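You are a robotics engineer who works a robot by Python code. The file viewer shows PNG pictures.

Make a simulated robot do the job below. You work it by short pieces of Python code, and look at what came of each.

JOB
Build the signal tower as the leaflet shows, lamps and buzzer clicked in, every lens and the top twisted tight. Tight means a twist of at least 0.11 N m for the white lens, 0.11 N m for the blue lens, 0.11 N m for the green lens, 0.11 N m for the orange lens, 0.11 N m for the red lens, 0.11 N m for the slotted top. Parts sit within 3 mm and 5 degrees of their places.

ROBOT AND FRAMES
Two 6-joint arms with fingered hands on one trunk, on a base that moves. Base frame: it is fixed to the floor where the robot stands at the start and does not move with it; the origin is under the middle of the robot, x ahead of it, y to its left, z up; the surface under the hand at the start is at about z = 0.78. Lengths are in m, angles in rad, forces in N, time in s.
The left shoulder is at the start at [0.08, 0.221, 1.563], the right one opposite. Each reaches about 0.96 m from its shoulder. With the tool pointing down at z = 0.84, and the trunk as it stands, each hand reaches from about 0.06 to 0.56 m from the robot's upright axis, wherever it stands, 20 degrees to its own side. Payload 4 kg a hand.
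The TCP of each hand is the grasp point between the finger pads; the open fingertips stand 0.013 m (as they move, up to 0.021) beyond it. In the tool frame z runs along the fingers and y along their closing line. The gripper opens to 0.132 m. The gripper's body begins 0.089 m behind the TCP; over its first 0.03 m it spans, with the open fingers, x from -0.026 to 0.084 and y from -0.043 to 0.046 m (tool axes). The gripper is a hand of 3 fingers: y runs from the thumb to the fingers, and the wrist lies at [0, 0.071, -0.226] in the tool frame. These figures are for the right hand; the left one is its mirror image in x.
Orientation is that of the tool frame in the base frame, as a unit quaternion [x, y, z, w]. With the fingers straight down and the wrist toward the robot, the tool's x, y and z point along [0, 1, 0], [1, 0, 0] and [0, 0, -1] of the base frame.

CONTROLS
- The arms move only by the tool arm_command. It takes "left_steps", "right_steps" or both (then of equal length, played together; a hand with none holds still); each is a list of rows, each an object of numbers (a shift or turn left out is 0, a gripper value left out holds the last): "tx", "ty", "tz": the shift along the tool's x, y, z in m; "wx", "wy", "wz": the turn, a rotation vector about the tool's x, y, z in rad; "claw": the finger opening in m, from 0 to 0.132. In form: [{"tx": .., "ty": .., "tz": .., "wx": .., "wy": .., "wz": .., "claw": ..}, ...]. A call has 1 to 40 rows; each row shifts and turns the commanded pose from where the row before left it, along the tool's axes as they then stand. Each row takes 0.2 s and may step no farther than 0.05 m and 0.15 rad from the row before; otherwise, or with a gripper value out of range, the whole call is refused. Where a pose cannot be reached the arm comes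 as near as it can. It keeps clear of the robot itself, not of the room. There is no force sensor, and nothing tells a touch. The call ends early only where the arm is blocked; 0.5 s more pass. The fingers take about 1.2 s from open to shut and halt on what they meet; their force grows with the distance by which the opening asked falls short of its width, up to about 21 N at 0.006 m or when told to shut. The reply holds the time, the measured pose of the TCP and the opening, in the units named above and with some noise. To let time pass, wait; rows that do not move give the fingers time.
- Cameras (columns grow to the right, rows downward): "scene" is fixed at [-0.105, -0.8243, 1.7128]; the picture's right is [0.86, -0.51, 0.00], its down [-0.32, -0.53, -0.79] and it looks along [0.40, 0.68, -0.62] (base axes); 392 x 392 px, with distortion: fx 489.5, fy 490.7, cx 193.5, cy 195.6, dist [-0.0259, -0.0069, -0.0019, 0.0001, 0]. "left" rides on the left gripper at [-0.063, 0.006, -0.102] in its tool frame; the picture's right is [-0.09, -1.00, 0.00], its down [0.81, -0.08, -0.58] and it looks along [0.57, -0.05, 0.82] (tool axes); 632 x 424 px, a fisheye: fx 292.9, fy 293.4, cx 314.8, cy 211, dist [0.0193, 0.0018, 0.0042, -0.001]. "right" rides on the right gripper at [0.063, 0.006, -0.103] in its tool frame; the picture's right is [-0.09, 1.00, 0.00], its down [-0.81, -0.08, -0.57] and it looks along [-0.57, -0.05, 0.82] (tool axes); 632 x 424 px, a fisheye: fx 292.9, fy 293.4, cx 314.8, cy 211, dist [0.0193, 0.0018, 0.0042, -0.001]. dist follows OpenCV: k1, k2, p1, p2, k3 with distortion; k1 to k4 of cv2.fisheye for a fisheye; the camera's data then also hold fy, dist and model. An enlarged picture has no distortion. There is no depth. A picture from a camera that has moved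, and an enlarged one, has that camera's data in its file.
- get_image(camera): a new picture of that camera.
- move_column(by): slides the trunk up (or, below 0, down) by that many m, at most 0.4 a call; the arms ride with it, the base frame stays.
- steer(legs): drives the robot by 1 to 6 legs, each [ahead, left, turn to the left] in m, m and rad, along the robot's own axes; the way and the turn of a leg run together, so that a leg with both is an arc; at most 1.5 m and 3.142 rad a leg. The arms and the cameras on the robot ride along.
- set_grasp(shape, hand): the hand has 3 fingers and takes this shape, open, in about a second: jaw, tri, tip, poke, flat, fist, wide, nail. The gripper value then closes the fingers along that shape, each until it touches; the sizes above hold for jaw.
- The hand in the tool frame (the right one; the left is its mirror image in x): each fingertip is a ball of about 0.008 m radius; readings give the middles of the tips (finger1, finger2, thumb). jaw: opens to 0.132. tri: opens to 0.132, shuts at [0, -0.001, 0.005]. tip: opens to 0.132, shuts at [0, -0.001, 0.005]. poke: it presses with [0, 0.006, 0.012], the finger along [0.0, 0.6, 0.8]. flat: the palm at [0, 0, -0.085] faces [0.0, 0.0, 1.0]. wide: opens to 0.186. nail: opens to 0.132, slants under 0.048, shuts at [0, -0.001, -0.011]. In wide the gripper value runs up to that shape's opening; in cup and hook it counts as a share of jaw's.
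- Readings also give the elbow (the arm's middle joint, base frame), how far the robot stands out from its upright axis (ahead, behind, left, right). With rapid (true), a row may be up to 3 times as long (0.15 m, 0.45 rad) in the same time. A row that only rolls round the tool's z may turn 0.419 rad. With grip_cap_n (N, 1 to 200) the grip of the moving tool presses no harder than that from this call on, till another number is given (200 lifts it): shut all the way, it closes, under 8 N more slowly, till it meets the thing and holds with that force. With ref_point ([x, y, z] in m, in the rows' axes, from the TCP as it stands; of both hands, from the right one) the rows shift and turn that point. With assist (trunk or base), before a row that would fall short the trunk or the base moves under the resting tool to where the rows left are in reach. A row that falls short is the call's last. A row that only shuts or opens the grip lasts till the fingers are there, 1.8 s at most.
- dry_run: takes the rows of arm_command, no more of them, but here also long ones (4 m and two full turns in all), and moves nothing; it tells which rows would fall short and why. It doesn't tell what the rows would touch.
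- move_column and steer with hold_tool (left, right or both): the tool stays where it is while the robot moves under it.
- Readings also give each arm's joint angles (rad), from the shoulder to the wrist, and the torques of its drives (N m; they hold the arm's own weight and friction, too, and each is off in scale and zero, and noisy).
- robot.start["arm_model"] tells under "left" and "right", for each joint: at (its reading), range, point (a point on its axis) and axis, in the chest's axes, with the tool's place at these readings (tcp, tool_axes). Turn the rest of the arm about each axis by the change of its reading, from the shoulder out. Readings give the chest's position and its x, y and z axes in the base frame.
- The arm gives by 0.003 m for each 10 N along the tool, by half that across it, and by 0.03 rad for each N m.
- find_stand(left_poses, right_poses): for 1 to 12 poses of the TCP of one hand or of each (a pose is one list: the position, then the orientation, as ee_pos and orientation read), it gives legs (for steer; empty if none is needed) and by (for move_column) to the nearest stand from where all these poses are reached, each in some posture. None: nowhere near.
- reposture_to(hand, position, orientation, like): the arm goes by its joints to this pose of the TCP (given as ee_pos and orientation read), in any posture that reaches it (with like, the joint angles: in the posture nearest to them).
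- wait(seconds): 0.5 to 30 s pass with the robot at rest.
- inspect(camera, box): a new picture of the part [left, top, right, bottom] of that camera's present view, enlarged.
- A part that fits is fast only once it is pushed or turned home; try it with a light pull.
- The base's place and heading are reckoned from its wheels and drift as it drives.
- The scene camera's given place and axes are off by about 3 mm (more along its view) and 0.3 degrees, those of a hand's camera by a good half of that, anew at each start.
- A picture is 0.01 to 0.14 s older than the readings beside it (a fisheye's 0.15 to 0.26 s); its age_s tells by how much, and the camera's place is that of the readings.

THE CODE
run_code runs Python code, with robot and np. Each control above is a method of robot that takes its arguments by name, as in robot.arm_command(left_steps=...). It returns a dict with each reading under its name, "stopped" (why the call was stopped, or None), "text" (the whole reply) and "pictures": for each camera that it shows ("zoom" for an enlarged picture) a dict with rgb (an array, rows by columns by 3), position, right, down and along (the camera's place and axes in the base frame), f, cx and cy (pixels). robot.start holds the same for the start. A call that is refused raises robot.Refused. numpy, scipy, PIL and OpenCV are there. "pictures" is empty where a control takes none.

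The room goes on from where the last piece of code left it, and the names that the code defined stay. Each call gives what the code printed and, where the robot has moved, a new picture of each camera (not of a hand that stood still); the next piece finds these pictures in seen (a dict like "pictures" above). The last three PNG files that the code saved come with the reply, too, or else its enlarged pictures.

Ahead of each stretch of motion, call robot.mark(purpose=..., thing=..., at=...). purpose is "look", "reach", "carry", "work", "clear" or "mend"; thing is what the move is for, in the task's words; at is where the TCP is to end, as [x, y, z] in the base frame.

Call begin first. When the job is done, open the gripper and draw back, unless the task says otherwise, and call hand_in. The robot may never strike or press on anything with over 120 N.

Request:
begin()

```text
The code runs in /workdir/runs/start0.
clock: 0.0
left_ee_pos: [0.2524, 0.7403, 1.0295]
left_orientation: [0.707, 0.707, -0.001, 0.002]
left_width: 0.1316
left_shape: jaw
left_fingertips: [[-0.0113, 0.075, 0.0046], [0.0125, 0.0749, 0.0046], [0.0003, -0.0745, 0.0042]]
left_joint angles: [1.134, 0.545, 0.0, 1.124, -0.668, -1.922, -1.29]
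left_joint torques: [0.7, 23.97, -0.79, 9.49, -0.62, -0.13, 0.17]
left_elbow: [0.1789, 0.4258, 1.2604]
right_ee_pos: [0.5634, 0.0627, 0.9992]
right_orientation: [0.707, 0.707, -0.001, 0.001]
right_width: 0.1321
right_shape: jaw
right_fingertips: [[0.0118, 0.0736, 0.0051], [-0.0118, 0.0745, 0.0054], [-0.0002, -0.0744, 0.0045]]
right_joint angles: [-0.471, 0.771, 0.0, 0.63, 0.33, -2.019, 0.518]
right_joint torques: [0.94, 18.97, -1.04, 7.19, 0.44, -0.51, -0.12]
right_elbow: [0.3358, -0.0897, 1.3178]
trunk travel left (down, up): [-0.816, 0.024]
robot x, y, heading: [-0.0035, -0.0006, 0.004]
stands out: [0.701, 0.29, 0.789, 0.314]
chest position: [0.0036, 0.003, 1.563]
chest axes: [[1.0, 0.0, -0.0025], [0.0, 1.0, -0.0022], [0.0025, 0.0022, 1.0]]
at 0 s; pictures: scene, right, left
```

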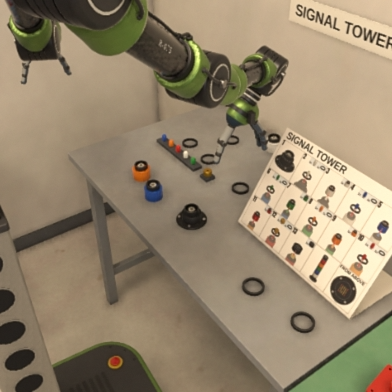

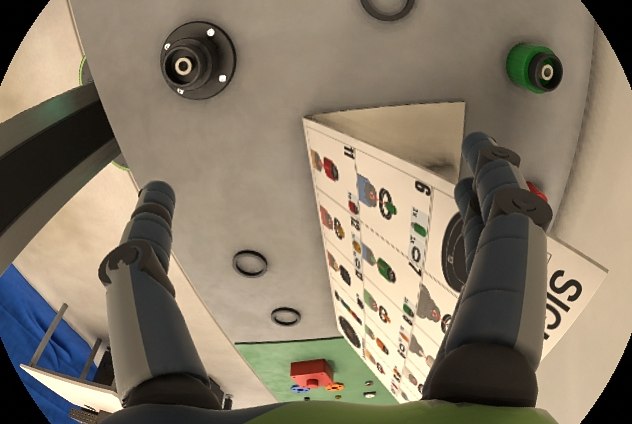

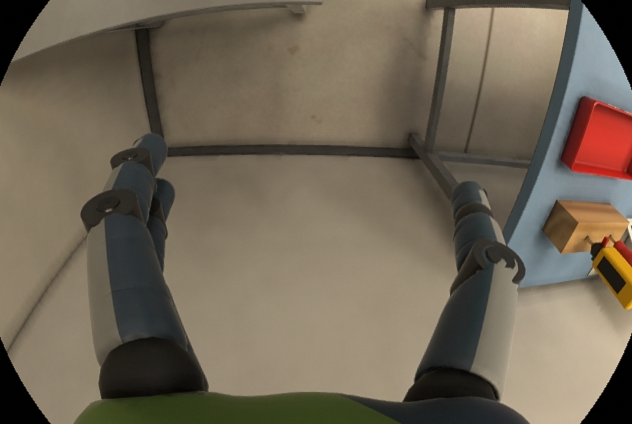

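```python
import os, pickle
print(os.getcwd())
print(robot.start.keys())
print(robot.start["arm_model"])
from PIL import Image
r=robot.inspect(camera="scene", box=[230,120,392,320])
z=r["pictures"]["zoom"]
print({k:v for k,v in z.items() if k!='rgb'}, z['rgb'].shape)
Image.fromarray(z['rgb']).save('leaf.png')
print(r['text'])
```

```text
/workdir/runs/start0
dict_keys(['stopped', 'text', 'clock', 'left_ee_pos', 'left_orientation', 'left_width', 'left_shape', 'left_fingertips', 'left_joint angles', 'left_joint torques', 'left_elbow', 'right_ee_pos', 'right_orientation', 'right_width', 'right_shape', 'right_fingertips', 'right_joint angles', 'right_joint torques', 'right_elbow', 'trunk travel left (down, up)', 'robot x, y, heading', 'stands out', 'chest position', 'chest axes', 'pictures', 'arm_model'])
{'left': {'at': [1.13446, 0.54489, 0.0, 1.12364, -0.66811, -1.92178, -1.28927], 'range': [[-1.8675, 1.8675], [-1.15192, 2.16421], [0.0, 0.0], [0.03491, 2.56563], [-2.86234, 2.86234], [-2.00713, 2.00713], [-3.00197, 3.00197]], 'point': [[0.0758, 0.2172, 0.1044], [0.0761, 0.2174, 0.0008], [0.1009, 0.2705, -0.0952], [0.1727, 0.4236, -0.2995], [0.2203, 0.5258, -0.3263], [0.318, 0.7355, -0.3029], [0.2733, 0.7357, -0.3567]], 'axis': [[-0.0025, -0.0022, 1.0], [0.9063, -0.4225, 0.0014], [0.0, 0.0, 0.0], [0.9063, -0.4225, 0.0014], [-0.4203, -0.9018, -0.1005], [0.7386, -0.2756, -0.6152], [0.6395, -0.0024, 0.7688]], 'slides': [False, False, False, False, False, False, False], 'tcp': [0.2483, 0.7362, -0.5288], 'tool_axes': [[-0.0002, 1.0, 0.0033], [1.0, 0.0001, 0.0043], [0.0043, 0.0033, -1.0]]}, 'right': {'at': [-0.47072, 0.77161, 0.0, 0.62937, 0.32987, -2.01952, 0.51871], 'range': [[-1.8675, 1.8675], [-1.15192, 2.16421], [0.0, 0.0], [0.03491, 2.56563], [-2.86234, 2.86234], [-2.00713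, 2.00713], [-3.00197, 3.00197]], 'point': [[0.0758, -0.2245, 0.1035], [0.0761, -0.2242, -0.0002], [0.1462, -0.1885, -0.0805], [0.334, -0.0928, -0.2415], [0.4245, -0.0467, -0.2971], [0.6289, 0.0574, -0.3357], [0.5841, 0.0576, -0.3894]], 'axis': [[0.0025, 0.0022, -1.0], [0.4535, -0.8913, -0.0008], [0.0, 0.0, 0.0], [0.4535, -0.8913, -0.0008], [0.8789, 0.4473, -0.1658], [0.3811, -0.8673, -0.3201], [-0.6399, 0.0025, -0.7685]], 'slides': [False, False, False, False, False, False, False], 'tcp': [0.5591, 0.0581, -0.5615], 'tool_axes': [[-0.0001, 1.0, 0.0033], [1.0, 0.0001, 0.0038], [0.0038, 0.0033, -1.0]]}}
{'position': array([-0.105 , -0.8243,  1.7128]), 'right': array([ 0.8585, -0.5128,  0.    ]), 'down': array([-0.3156, -0.5284, -0.7882]), 'along': array([ 0.4042,  0.6767, -0.6154]), 'f': 955.3, 'cx': -2.8, 'cy': 147.5, 'age_s': 0.071} (392, 392, 3)
1.95 times; it has an f, cx and cy of its own
at 0 s; pictures: leaf.png
```

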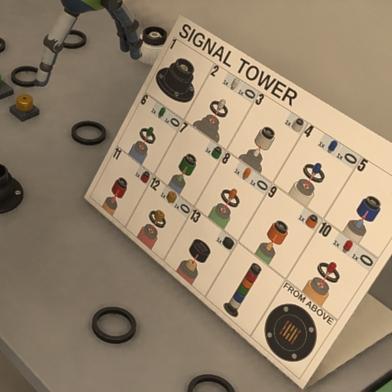

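```python
def zoom(cam, box, name=None, scale=1):
    r=robot.inspect(camera=cam, box=[int(b) for b in box])
    z=r["pictures"]["zoom"]
    if name:
        im=Image.fromarray(z['rgb'])
        if scale!=1: im=im.resize((int(im.width*scale),int(im.height*scale)),Image.LANCZOS)
        im.save(name)
    return z
zs=[]
zs.append(zoom('scene',[266,136,332,202],'a.png',2.2))
zs.append(zoom('scene',[316,156,382,222],'b.png',2.2))
zs.append(zoom('scene',[240,175,306,241],'c.png',2.2))
```

```text
at 0 s; pictures: a.png, b.png, c.png
```

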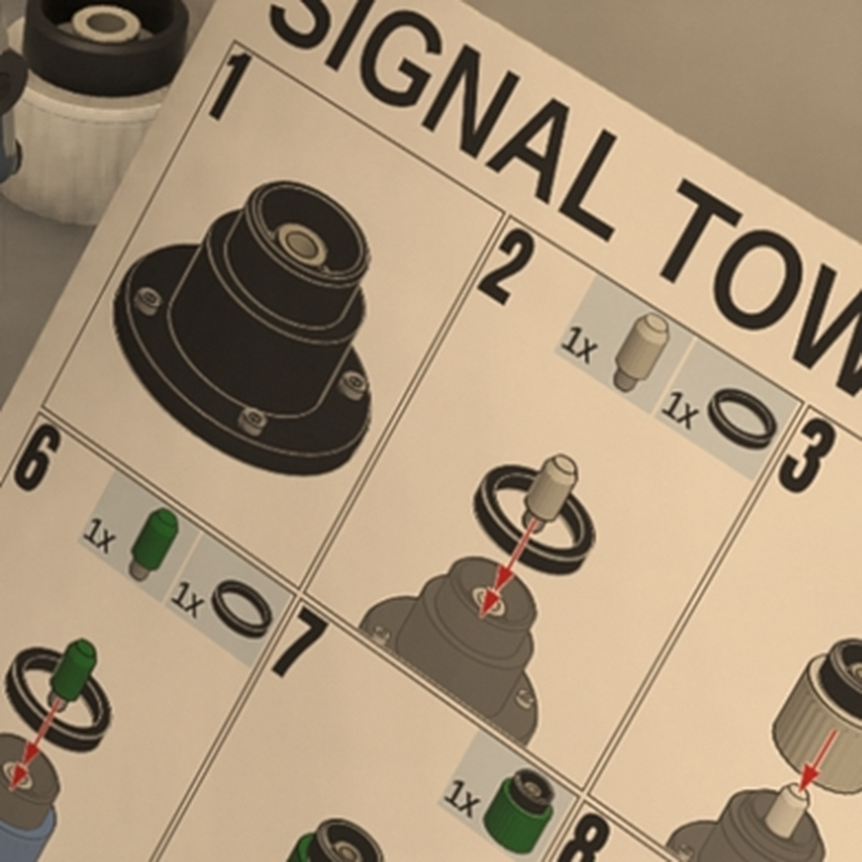

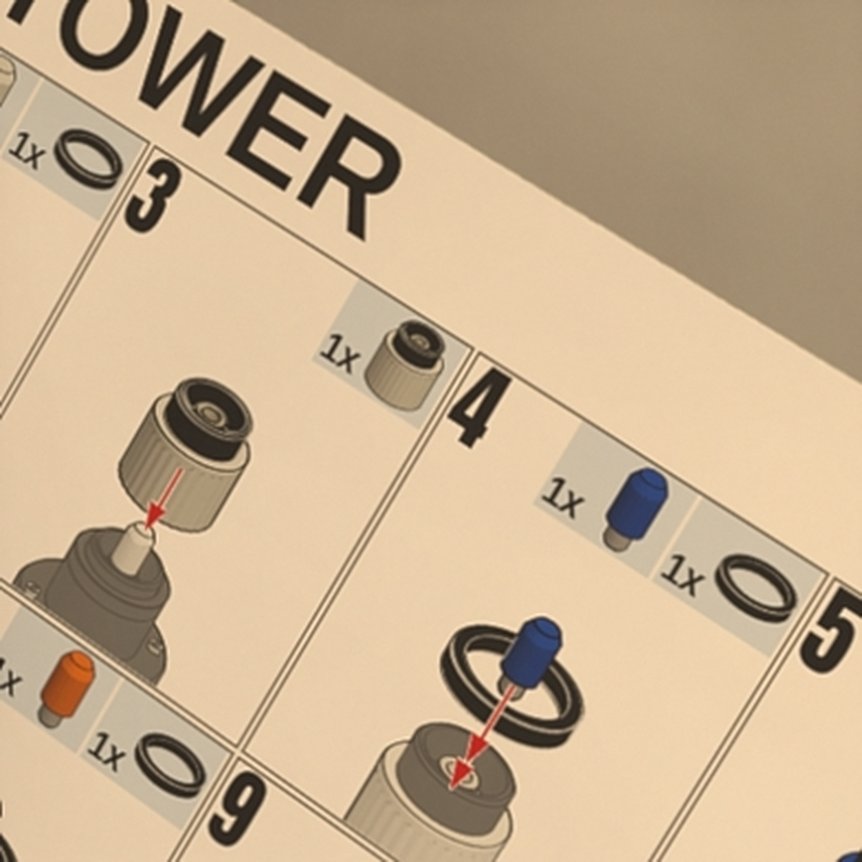

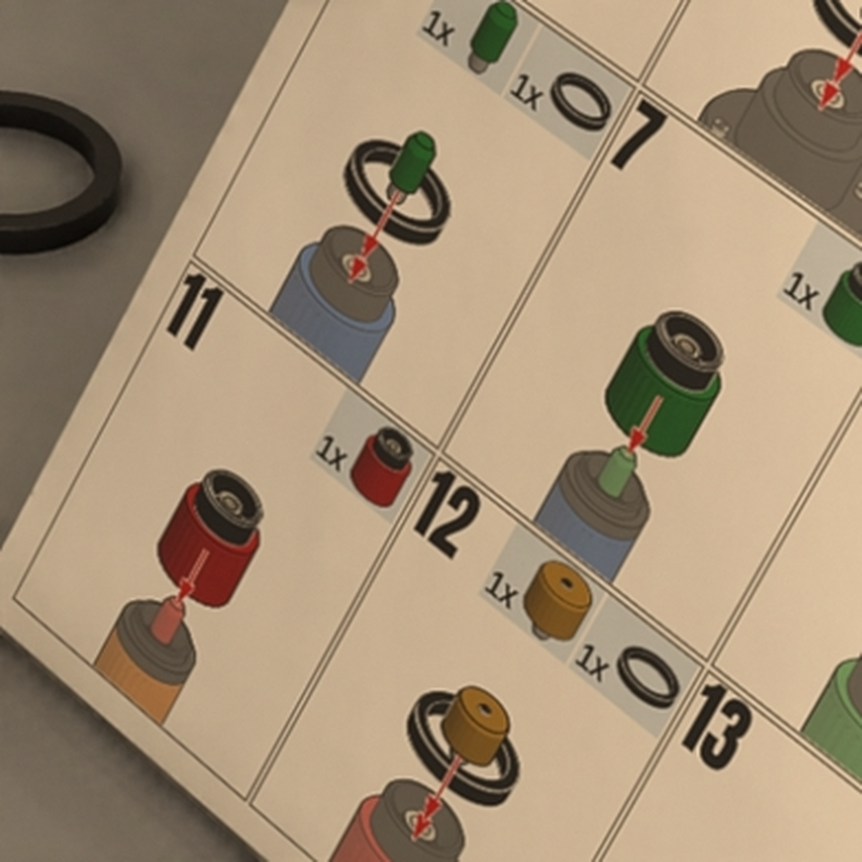

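```python
zs.append(zoom('scene',[326,195,392,261],'a.png',2.2))
zs.append(zoom('scene',[275,222,341,288],'b.png',2.2))
zs.append(zoom('scene',[310,250,376,316],'c.png',2.2))
```

```text
at 0 s; pictures: a.png, b.png, c.png
```

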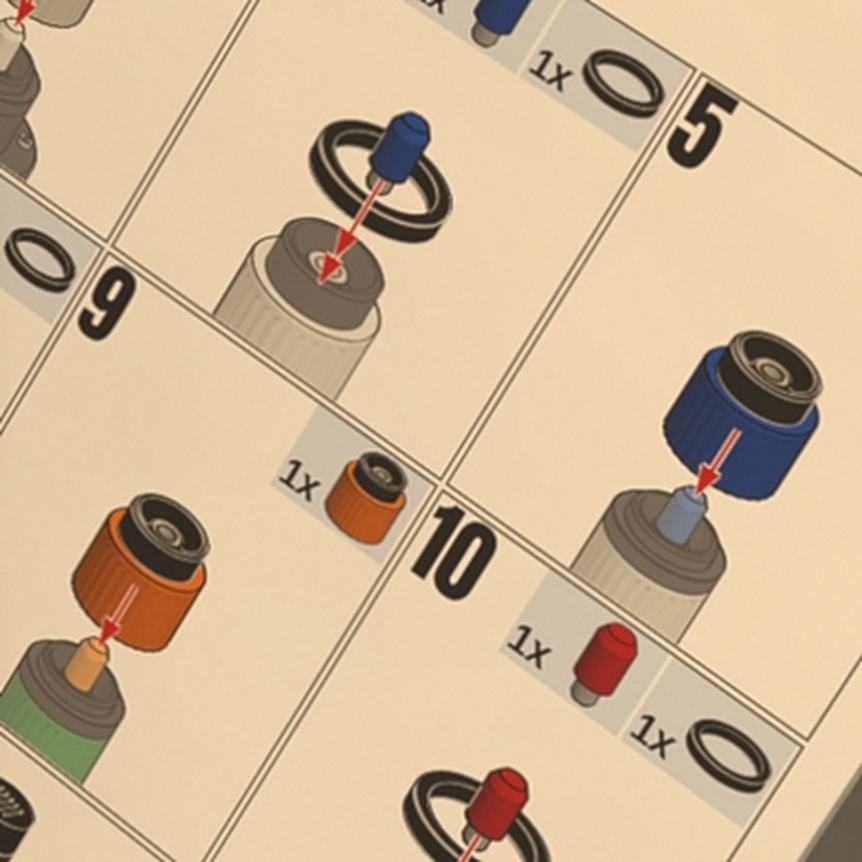

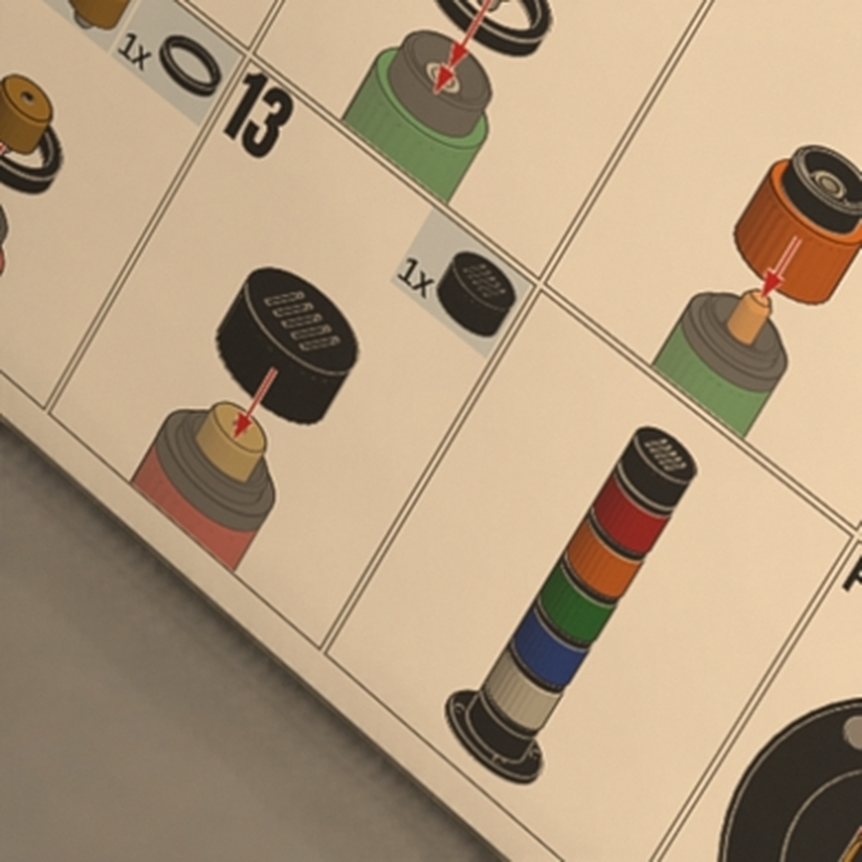

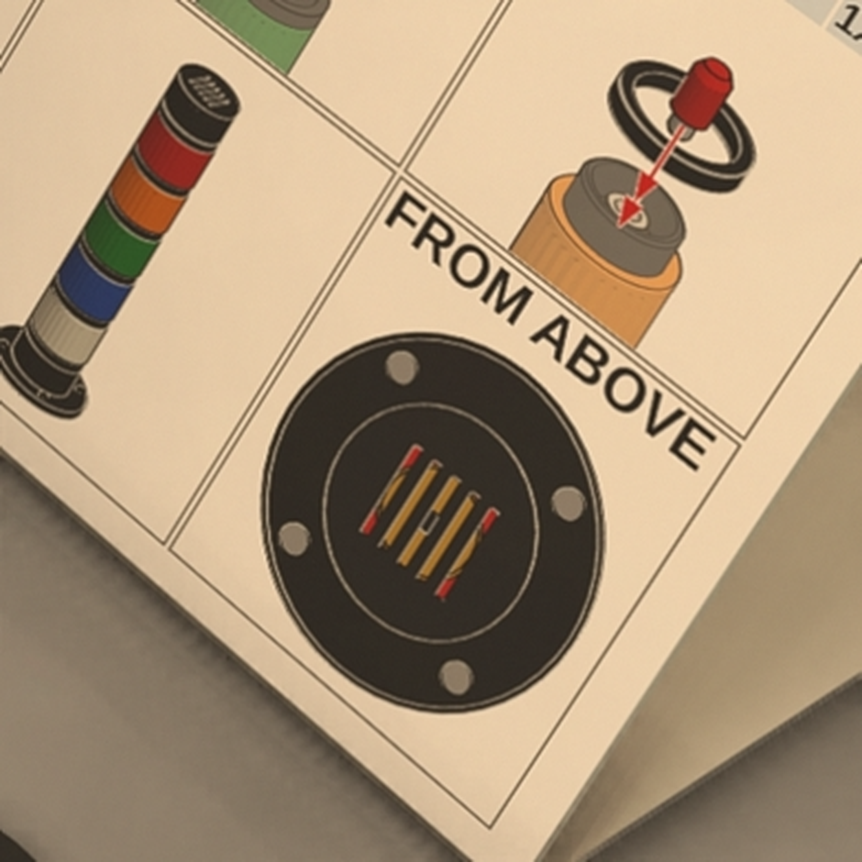

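```python
zs.append(zoom('scene',[150,120,220,190],'a.png',2.2))
zs.append(zoom('scene',[120,150,220,250],'b.png',2.2))
zs.append(zoom('scene',[200,90,310,200],'c.png',2.2))
```

```text
at 0 s; pictures: a.png, b.png, c.png
```

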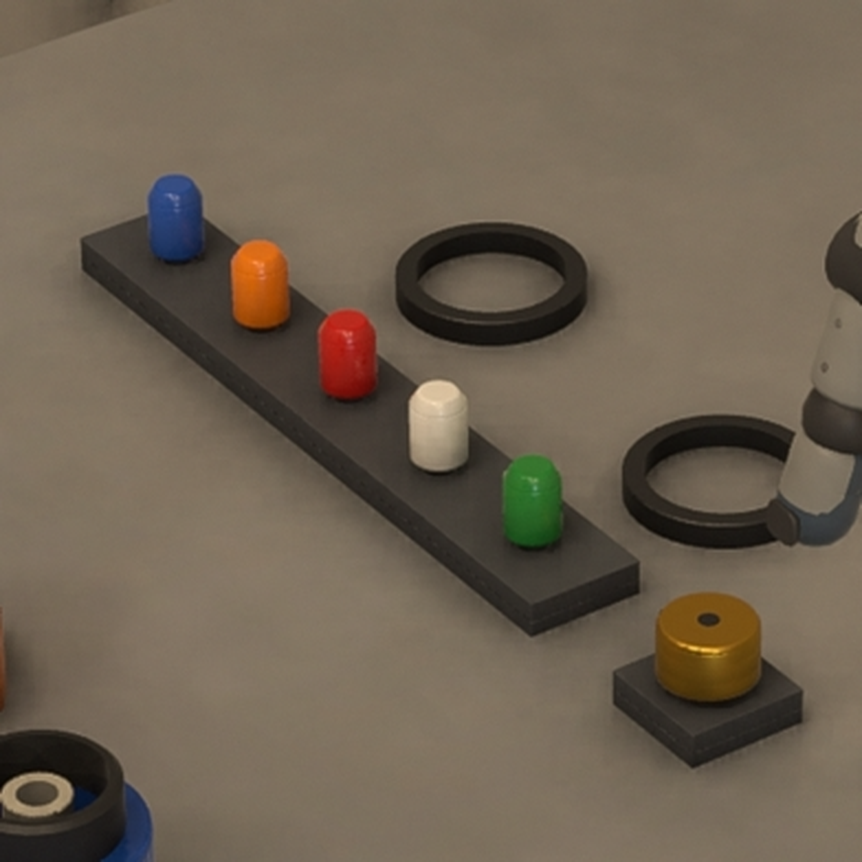

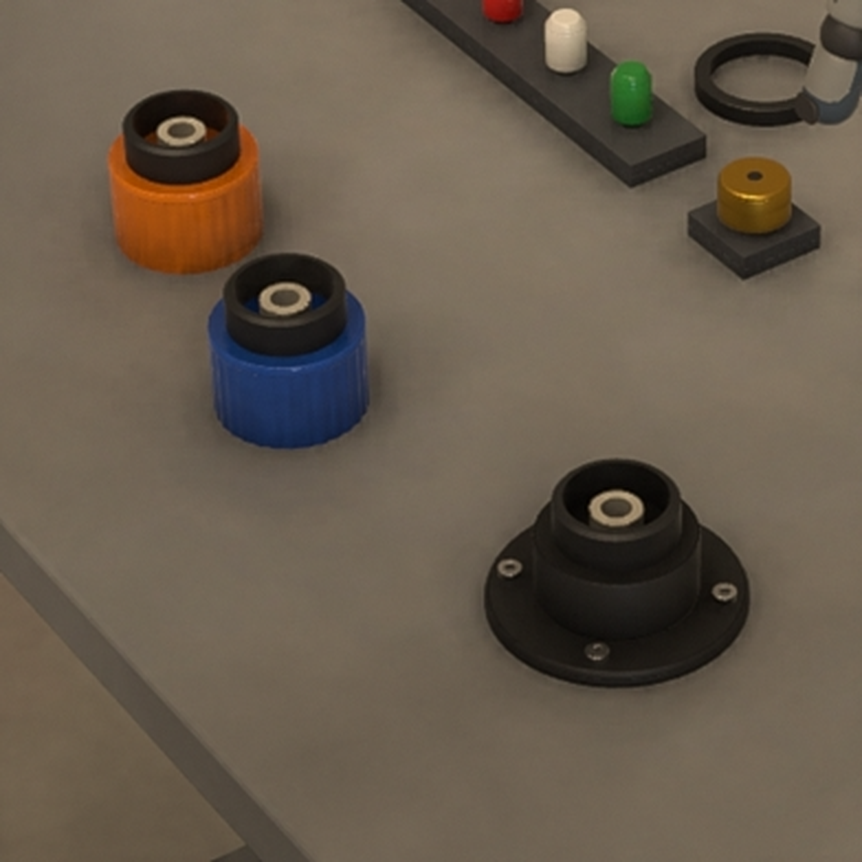

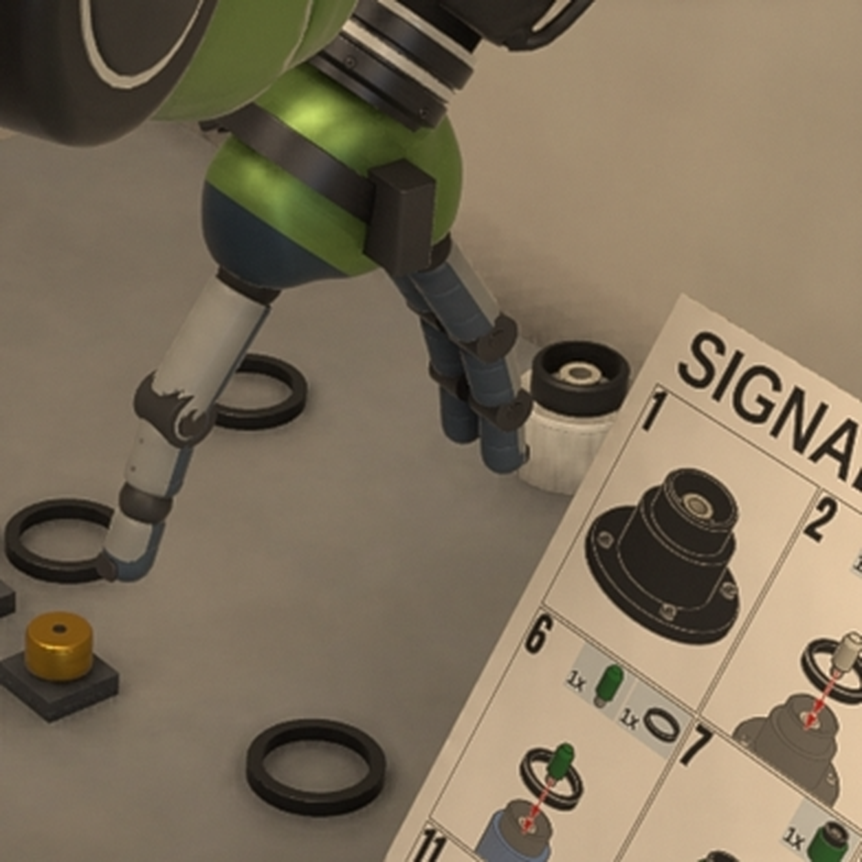

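```python
r=robot.get_image(camera='right')
p=r['pictures']['right']
print({k:v for k,v in p.items() if k!='rgb'})
Image.fromarray(p['rgb']).resize((1264,848),Image.LANCZOS).save('a.png')
z=zoom('right',[440,20,632,300],'b.png',1.5)
print({k:v for k,v in z.items() if k!='rgb'},z['rgb'].shape)
r=robot.get_image(camera='scene')
ps=r['pictures']['scene']
print({k:v for k,v in ps.items() if k!='rgb'})
Image.fromarray(ps['rgb']).resize((1176,1176),Image.LANCZOS).save('c.png')
```

```text
{'position': array([0.5679, 0.1242, 1.1007]), 'right': array([ 0.9958, -0.0919, -0.0029]), 'down': array([-0.0735, -0.8149,  0.5749]), 'along': array([-0.0552, -0.5722, -0.8182]), 'f': 292.9, 'cx': 314.8, 'cy': 211.0, 'fy': 293.4, 'dist': array([ 0.0193,  0.0018,  0.0042, -0.001 ]), 'model': 'fisheye', 'age_s': 0.198}
{'position': array([0.5679, 0.1242, 1.1007]), 'right': array([ 0.9958, -0.0919, -0.0029]), 'down': array([-0.0735, -0.8149,  0.5749]), 'along': array([-0.0552, -0.5722, -0.8182]), 'f': 237.3, 'cx': 122.9, 'cy': 508.7, 'age_s': 0.198} (632, 632, 3)
{'position': array([-0.105 , -0.8243,  1.7128]), 'right': array([ 0.8585, -0.5128,  0.    ]), 'down': array([-0.3156, -0.5284, -0.7882]), 'along': array([ 0.4042,  0.6767, -0.6154]), 'f': 489.5, 'cx': 193.5, 'cy': 195.6, 'fy': 490.7, 'dist': array([-0.0259, -0.0069, -0.0019,  0.0001,  0.    ]), 'model': 'radial', 'age_s': 0.071}
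at 0 s; pictures: a.png, b.png, c.png
```

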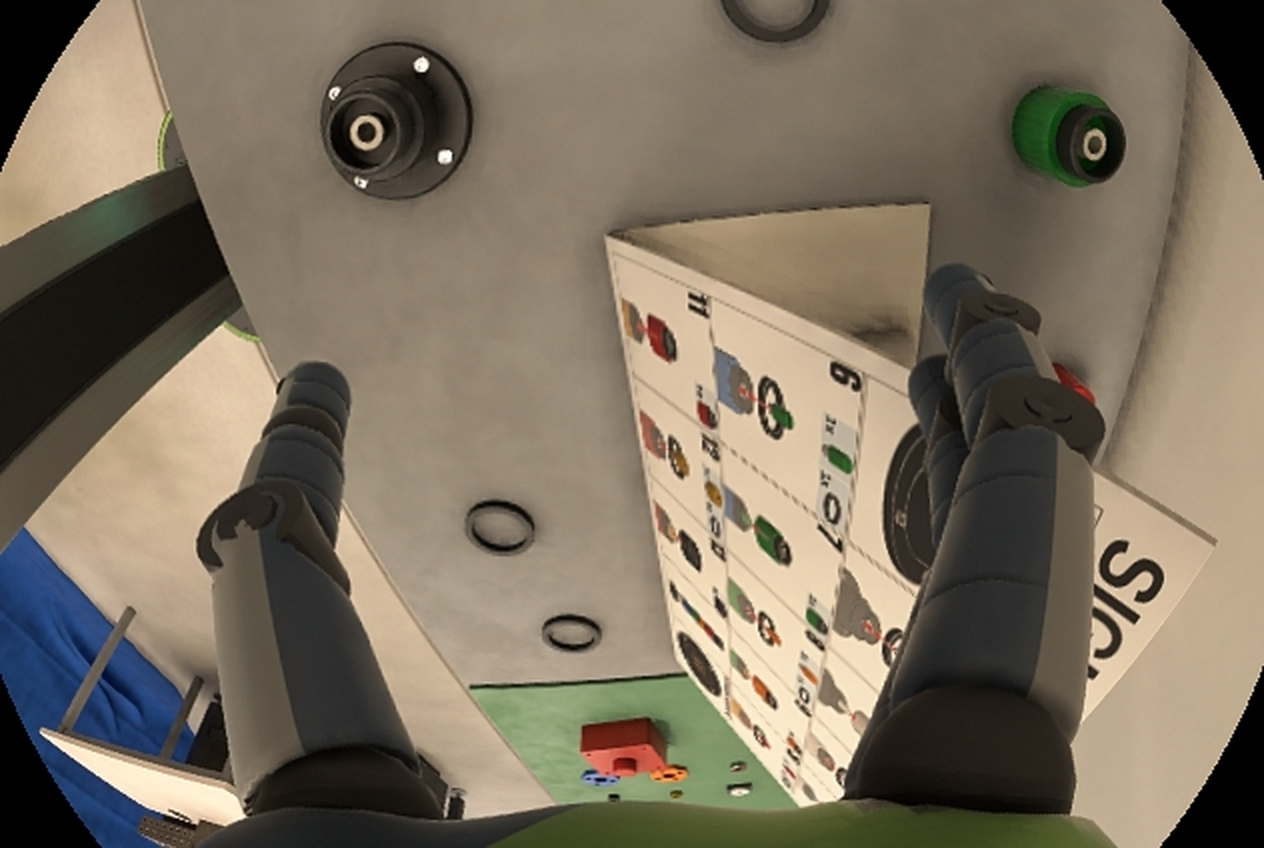

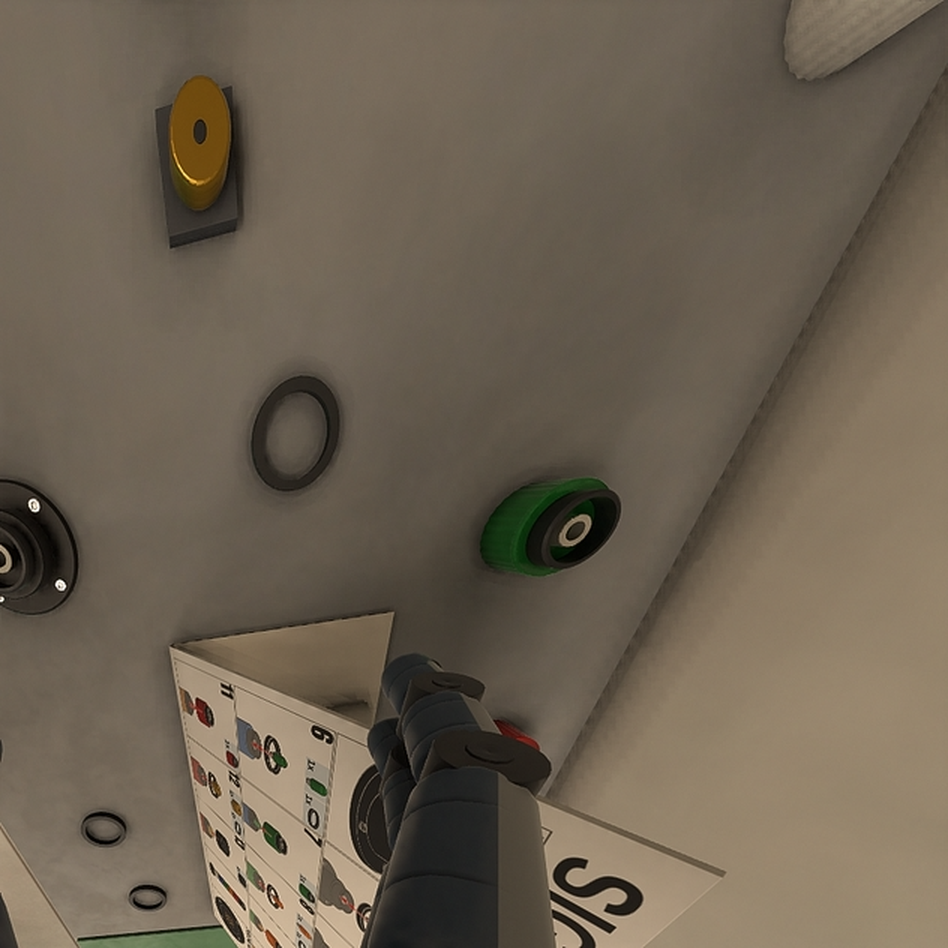

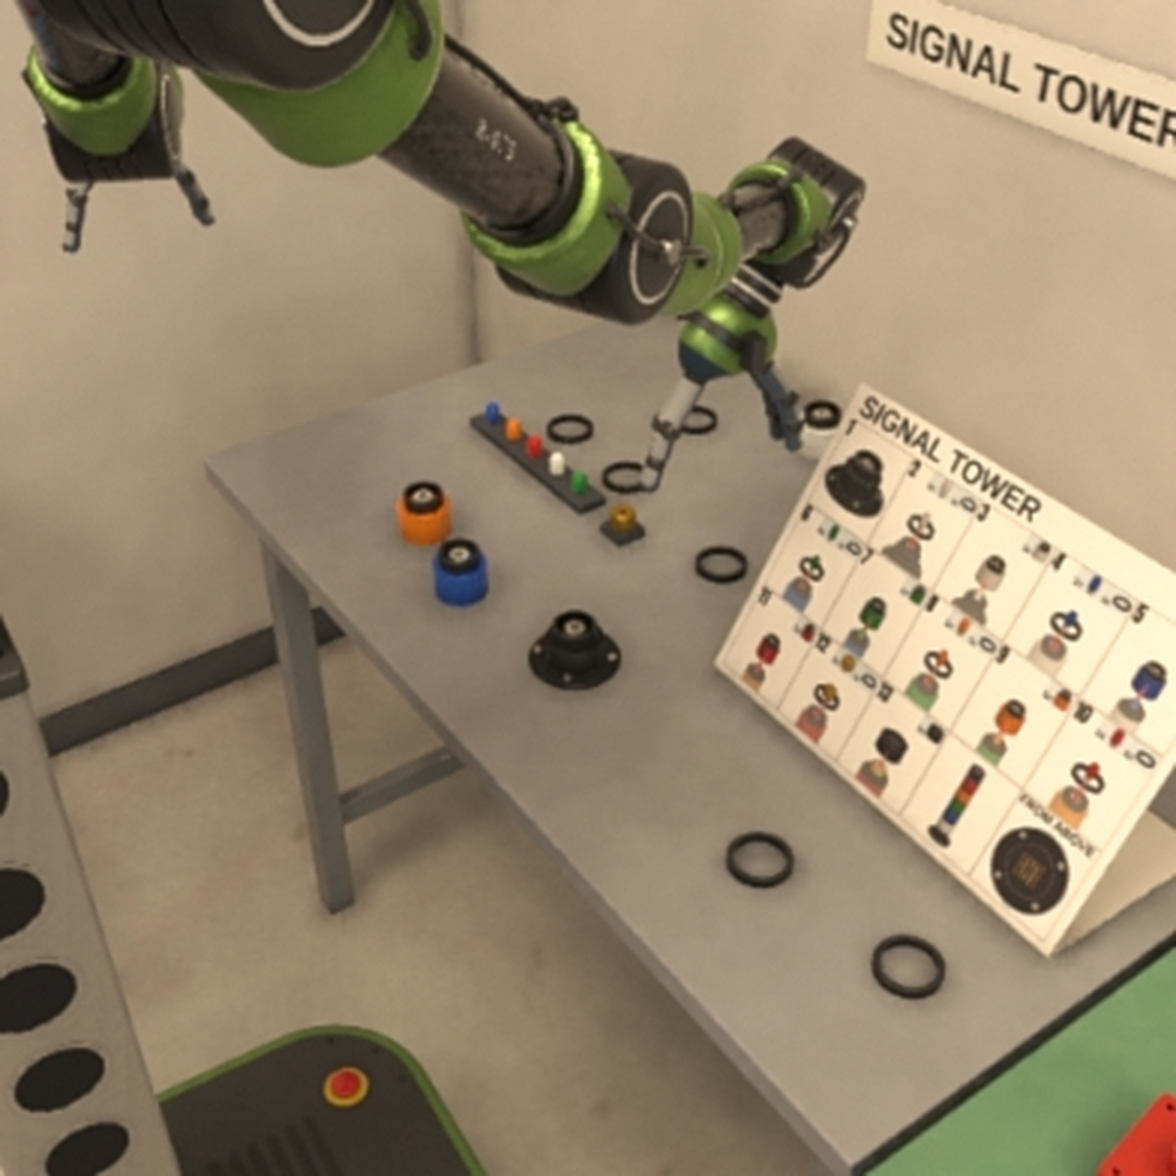

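```python
lib = r'''
import numpy as np, cv2, pickle
from PIL import Image, ImageDraw
from scipy.spatial.transform import Rotation as Rot
from scipy.optimize import least_squares
def camR(p):
    R=np.array([p['right'],p['down'],p['along']],float).T
    u,s,vt=np.linalg.svd(R); return u@vt
def proj(p,X):
    X=np.atleast_2d(np.array(X,float))
    c=(X-np.array(p['position']))@camR(p)
    m=p.get('model',None); fx=p['f']; fy=p.get('fy',fx)
    if m=='fisheye':
        r=np.hypot(c[:,0],c[:,1]); th=np.arctan2(r,c[:,2]); k=p['dist']
        td=th*(1+k[0]*th**2+k[1]*th**4+k[2]*th**6+k[3]*th**8)
        s=td/np.maximum(r,1e-12); x=c[:,0]*s; y=c[:,1]*s
    else:
        x=c[:,0]/c[:,2]; y=c[:,1]/c[:,2]
        if m=='radial':
            k1,k2,p1,p2,k3=p['dist']; r2=x*x+y*y; g=1+k1*r2+k2*r2*r2+k3*r2**3
            x,y=x*g+2*p1*x*y+p2*(r2+2*x*x), y*g+p1*(r2+2*y*y)+2*p2*x*y
    return np.stack([fx*x+p['cx'],fy*y+p['cy']],1)
def ray(p,uv):
    uv=np.atleast_2d(np.array(uv,float)); m=p.get('model',None); fx=p['f']; fy=p.get('fy',fx)
    x=(uv[:,0]-p['cx'])/fx; y=(uv[:,1]-p['cy'])/fy
    if m=='fisheye':
        td=np.hypot(x,y); th=td.copy(); k=p['dist']
        for i in range(20):
            th=td/(1+k[0]*th**2+k[1]*th**4+k[2]*th**6+k[3]*th**8)
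        s=np.sin(th)/np.maximum(td,1e-12); d=np.stack([x*s,y*s,np.cos(th)],1)
    else:
        if m=='radial':
            K=np.array([[fx,0,p['cx']],[0,fy,p['cy']],[0,0,1]])
            q=cv2.undistortPoints(uv.reshape(-1,1,2),K,np.array(p['dist'],float)).reshape(-1,2); x,y=q[:,0],q[:,1]
        d=np.stack([x,y,np.ones_like(x)],1); d/=np.linalg.norm(d,axis=1)[:,None]
    return d@camR(p).T
def onz(p,uv,z):
    d=ray(p,uv); o=np.array(p['position'],float)
    X=o+d*((z-o[2])/d[:,2])[:,None]
    return X[0] if len(X)==1 else X
def tri(obs):
    A=np.zeros((3,3)); b=np.zeros(3)
    for p,uv in obs:
        d=ray(p,uv)[0]; M=np.eye(3)-np.outer(d,d); A+=M; b+=M@np.array(p['position'])
    X=np.linalg.solve(A,b)
    res=[np.linalg.norm(np.cross(X-np.array(p['position']),ray(p,uv)[0])) for p,uv in obs]
    return X,res
def circ(c,r,n=72,z=None):
    t=np.linspace(0,2*np.pi,n,endpoint=False)
    return np.stack([c[0]+r*np.cos(t),c[1]+r*np.sin(t),np.full(n,c[2] if z is None else z)],1)
def show(p,name,pts=(),curves=(),scale=2,crop=None,gamma=1.0):
    a=p['rgb']
    if gamma!=1: a=(255*(a/255.)**gamma).astype(np.uint8)
    im=Image.fromarray(a); ox=oy=0
    if crop is not None:
        im=im.crop(crop); ox,oy=crop[0],crop[1]
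    im=im.resize((int(im.width*scale),int(im.height*scale)),Image.LANCZOS); d=ImageDraw.Draw(im)
    f=lambda uv:((uv[0]-ox+.5)*scale-.5,(uv[1]-oy+.5)*scale-.5)
    for X in pts:
        u,v=f(proj(p,X)[0]); d.line([u-5,v,u+5,v],fill=(255,0,255)); d.line([u,v-5,u,v+5],fill=(255,0,255))
    cols=[(0,255,255),(255,255,0),(255,0,255),(0,255,0),(255,80,80)]
    for i,C in enumerate(curves):
        for uv in proj(p,C):
            u,v=f(uv); d.ellipse([u-.8,v-.8,u+.8,v+.8],fill=cols[i%5])
    im.save(name)
'''
open('lib.py','w').write(lib); exec(lib)
np.set_printoptions(precision=4,suppress=True)
S0=ps; R0=p
def sc3(u,v): return ((u+.5)/3-.5,(v+.5)/3-.5)
def sc2(u,v): return ((u+.5)/2-.5,(v+.5)/2-.5)
print('base socket',tri([(S0,sc3(574,626)),(R0,sc2(366,132))]))
print('ring A',tri([(S0,sc3(759,856)),(R0,sc2(500,526))]))
print('ring B',tri([(S0,sc3(908,964)),(R0,sc2(572,633))]))
print('leaf corner',tri([(S0,sc3(716,663)),(R0,sc2(607,236))]))
print('leaf top corner',tri([(S0,sc3(862,383)),(R0,sc2(1216,543))]))
for n,uv,zz in [('r1',(569,428),.785),('r2',(628,477),.785),('r3',(692,420),.785),('r4',(721,564),.785),('orange',(423,495),.83),('blue',(459,553),.83),('white',(821,412),.83),
  ('lb',(492,405),.815),('lg',(580,474),.815),('buzz',(623,511),.81),('tc',(205,460),.78),('tc2',(850,1170),.78),('leaf br',(1049,957),.78),('tb',(610,320),.78)]:
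    print(n,onz(S0,sc3(*uv),zz))
print('green',onz(R0,sc2(1094,144),.83),'red',onz(R0,sc2(1075,385),.81),'leaf back',onz(R0,sc2(929,204),.78))
print('table back',onz(R0,sc2(1185,100),.78),onz(R0,sc2(1110,430),.78))
```

```text
base socket (array([0.441 , 0.1094, 0.8237]), [np.float64(0.003116750743240139), np.float64(0.0031167507432401896)])
ring A (array([ 0.441 , -0.1889,  0.7845]), [np.float64(0.005107116772904153), np.float64(0.00510711677290404)])
ring B (array([ 0.4741, -0.3383,  0.7834]), [np.float64(0.005600236004942442), np.float64(0.00560023600494265)])
leaf corner (array([0.5494, 0.0281, 0.7876]), [np.float64(0.00454419039624546), np.float64(0.0045441903962456865)])
leaf top corner (array([0.7014, 0.0355, 1.0434]), [np.float64(0.002579662583346684), np.float64(0.0025796625833466326)])
r1 [0.6499 0.4685 0.785 ]
r2 [0.6543 0.3439 0.785 ]
r3 [0.786  0.4083 0.785 ]
r4 [0.6506 0.1555 0.785 ]
orange [0.4121 0.3699 0.83  ]
blue [0.398  0.2584 0.83  ]
white [0.8805 0.2867 0.83  ]
lb [0.5733 0.5175 0.815 ]
lg [0.5875 0.3382 0.815 ]
buzz [0.5944 0.2599 0.81  ]
tc [0.255  0.6324 0.78  ]
tc2 [ 0.333  -0.4513  0.78  ]
leaf br [ 0.5814 -0.39    0.78  ]
tb [0.84  0.683 0.78 ]
green [0.8125 0.093  0.83  ] red [ 0.8634 -0.0752  0.81  ] leaf back [0.736  0.0404 0.78  ]
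table back [0.9416 0.1295 0.78  ] [ 0.9569 -0.145   0.78  ]
at 0 s; pictures: none, as the robot has not moved
```

```python
lib2 = r'''
AM=robot.start['arm_model']
JI=[0,1,3,4,5,6]
class Arm:
    def __init__(s,side):
        m=AM[side]; s.side=side
        s.q0=np.array(m['at'])[JI]; s.rng=np.array(m['range'])[JI]
        s.P=np.array(m['point'])[JI]; A=np.array(m['axis'])[JI]; s.A=A/np.linalg.norm(A,axis=1)[:,None]
        s.t=np.array(m['tcp']); R=np.array(m['tool_axes']).T; u,_,vt=np.linalg.svd(R); s.R=u@vt
    def fk(s,q,full=False):
        R=np.eye(3); t=np.zeros(3); Ps=[]; As=[]
        for i in range(6):
            Ps.append(R@s.P[i]+t); As.append(R@s.A[i])
            a=s.A[i]; th=q[i]-s.q0[i]; K=np.array([[0,-a[2],a[1]],[a[2],0,-a[0]],[-a[1],a[0],0]])
            Ri=np.eye(3)+np.sin(th)*K+(1-np.cos(th))*K@K
            t=R@(s.P[i]-Ri@s.P[i])+t; R=R@Ri
        if full: return R@s.t+t,R@s.R,np.array(Ps),np.array(As)
        return R@s.t+t,R@s.R
    def ik(s,p,R,q,it=60,clip=True):
        q=np.array(q,float)
        for k in range(it):
            t,Rc,Ps,As=s.fk(q,True)
            e=np.r_[p-t,0.3*Rot.from_matrix(R@Rc.T).as_rotvec()]
            if np.linalg.norm(e)<1e-5: break
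            J=np.vstack([np.cross(As,t-Ps).T,0.3*As.T])
            dq=J.T@np.linalg.solve(J@J.T+1e-4*np.eye(6),e)
            m=np.abs(dq).max()
            if m>0.3: dq*=0.3/m
            q=q+dq
            if clip: q=np.clip(q,s.rng[:,0],s.rng[:,1])
        return q,np.linalg.norm(e)
    def margin(s,q): return np.minimum(q-s.rng[:,0],s.rng[:,1]-q)
ARM={'left':Arm('left'),'right':Arm('right')}
def Rdown(yaw):
    # yaw (deg): direction of tool y in the base xy-plane
    a=np.radians(yaw); y=np.array([np.cos(a),np.sin(a),0]); z=np.array([0,0,-1.]); return np.array([np.cross(y,z),y,z]).T
'''
open('lib2.py','w').write(lib2); exec(lib2)
st=robot.start
for side in ARM:
    a=ARM[side]; q=np.array(st[side+'_joint angles'])[JI]
    t,R,Ps,As=a.fk(q,True); print(side,t+st['chest position'],np.linalg.norm(Ps[2]-Ps[1]),np.linalg.norm(Ps[4]-Ps[2]), R.T@(Ps[4]-t), R.T@As[5])
# walls
print('left wall skirting bottom',onz(S0,sc3(52,757),0),onz(S0,sc3(270,672),0),onz(S0,sc3(343,640),0))
A=onz(S0,sc3(52,757),0);B=onz(S0,sc3(343,640),0)
for uv in [(478,360),(468,200),(455,10)]:
    d=ray(S0,sc3(*uv))[0]; o=S0['position']
    M=np.array([d[:2],-(B-A)[:2]]).T; s=np.linalg.solve(M,(A-o)[:2]); print('corner',o+d*s[0])
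print('leg foot',onz(S0,sc3(337,912),0))
for zz in (0.2,0.25,0.3): print('base top',zz,onz(S0,sc3(345,1087),zz),onz(S0,sc3(340,1026),zz),onz(S0,sc3(410,1050),zz),onz(S0,sc3(482,1170),zz))
for uv in [(25,690),(100,925),(190,1170)]:
    d=ray(S0,sc3(*uv))[0]; o=S0['position']
    print('col edge',[ (o+d*((y-o[1])/d[1])) for y in (-0.08,0,0.08)])
for uv in [(0,245),(190,168),(0,540),(240,300)]:
    d=ray(R0,sc2(*uv))[0]; o=R0['position']
    print('col R',uv,[ (o+d*((x-o[0])/d[0])) for x in (-0.1,-0.05,0.0)])
```

```text
left [0.2522 0.7391 1.0344] 0.3768687967980369 0.3441006542584319 [ 0.      0.0707 -0.2256] [ 0.      0.6428 -0.766 ]
right [0.5626 0.0613 1.0013] 0.37683426065048814 0.3440925592708379 [ 0.      0.0707 -0.2255] [ 0.     -0.6428  0.766 ]
left wall skirting bottom [0.0325 1.1178 0.    ] [0.4231 1.1339 0.    ] [0.5696 1.1489 0.    ]
corner [0.8785 1.1667 0.4763]
corner [0.8744 1.1665 0.7642]
corner [0.8682 1.1661 1.0583]
leg foot [ 0.3095  0.5759 -0.    ]
base top 0.2 [0.1645 0.167  0.2   ] [0.1935 0.2479 0.2   ] [0.252  0.1738 0.2   ] [ 0.2532 -0.0083  0.2   ]
base top 0.25 [0.1556 0.1342 0.25  ] [0.1836 0.2124 0.25  ] [0.2402 0.1408 0.25  ] [ 0.2413 -0.0352  0.25  ]
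base top 0.3 [0.1467 0.1015 0.3   ] [0.1738 0.177  0.3   ] [0.2284 0.1078 0.3   ] [ 0.2295 -0.0622  0.3   ]
col edge [array([-0.0557, -0.08  ,  1.1149]), array([-0.0504,  0.    ,  1.0507]), array([-0.0451,  0.08  ,  0.9864])]
col edge [array([-0.0552, -0.08  ,  0.8931]), array([-0.0499,  0.    ,  0.805 ]), array([-0.0445,  0.08  ,  0.7169])]
col edge [array([-0.0464, -0.08  ,  0.5661]), array([-0.0401,  0.    ,  0.4428]), array([-0.0338,  0.08  ,  0.3196])]
col R (0, 245) [array([-0.1   ,  0.1288,  0.6969]), array([-0.05  ,  0.1285,  0.7271]), array([0.    , 0.1281, 0.7573])]
col R (190, 168) [array([-0.1   ,  0.1149,  0.3374]), array([-0.05  ,  0.1156,  0.3945]), array([0.    , 0.1163, 0.4517])]
col R (0, 540) [array([-0.1   , -0.1217,  0.8745]), array([-0.05  , -0.1033,  0.8914]), array([ 0.    , -0.0849,  0.9084])]
col R (240, 300) [array([-0.1   , -0.1178,  0.3229]), array([-0.05  , -0.0997,  0.3811]), array([ 0.    , -0.0816,  0.4393])]
at 0 s; pictures: none, as the robot has not moved
```

```python
def zat(cam,p,X,half,name=None,scale=1,gamma=1):
    u,v=proj(p,X)[0]
    H,W=p['rgb'].shape[:2]
    l=int(round(min(max(u-half,0),W-2*half))); t=int(round(min(max(v-half,0),H-2*half)))
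    z=zoom(cam,[l,t,l+2*half,t+2*half])
    if name: show(z,name,scale=scale,gamma=gamma)
    return z
Zb_r=zat('right',R0,[.441,.109,.805],50,'a.png',1.5,0.6)
Zb_s=zat('scene',S0,[.441,.109,.805],32,'b.png',2.4,0.6)
Zg_r=zat('right',R0,[.8125,.093,.81],40,'c.png',1.5,0.6)
for z in (Zb_r,Zb_s,Zg_r): print({k:v for k,v in z.items() if k!='rgb'},z['rgb'].shape)
```

```text
{'position': array([0.5679, 0.1242, 1.1007]), 'right': array([ 0.9958, -0.0919, -0.0029]), 'down': array([-0.0735, -0.8149,  0.5749]), 'along': array([-0.0552, -0.5722, -0.8182]), 'f': 1144.5, 'cx': 914.8, 'cy': 1027.1, 'age_s': 0.198} (632, 632, 3)
{'position': array([-0.105 , -0.8243,  1.7128]), 'right': array([ 0.8585, -0.5128,  0.    ]), 'down': array([-0.3156, -0.5284, -0.7882]), 'along': array([ 0.4042,  0.6767, -0.6154]), 'f': 2994.6, 'cx': 217.4, 'cy': 89.6, 'age_s': 0.071} (392, 392, 3)
{'position': array([0.5679, 0.1242, 1.1007]), 'right': array([ 0.9958, -0.0919, -0.0029]), 'down': array([-0.0735, -0.8149,  0.5749]), 'along': array([-0.0552, -0.5722, -0.8182]), 'f': 880.3, 'cx': -650.3, 'cy': 948.6, 'age_s': 0.198} (632, 632, 3)
at 0 s; pictures: a.png, b.png, c.png
```

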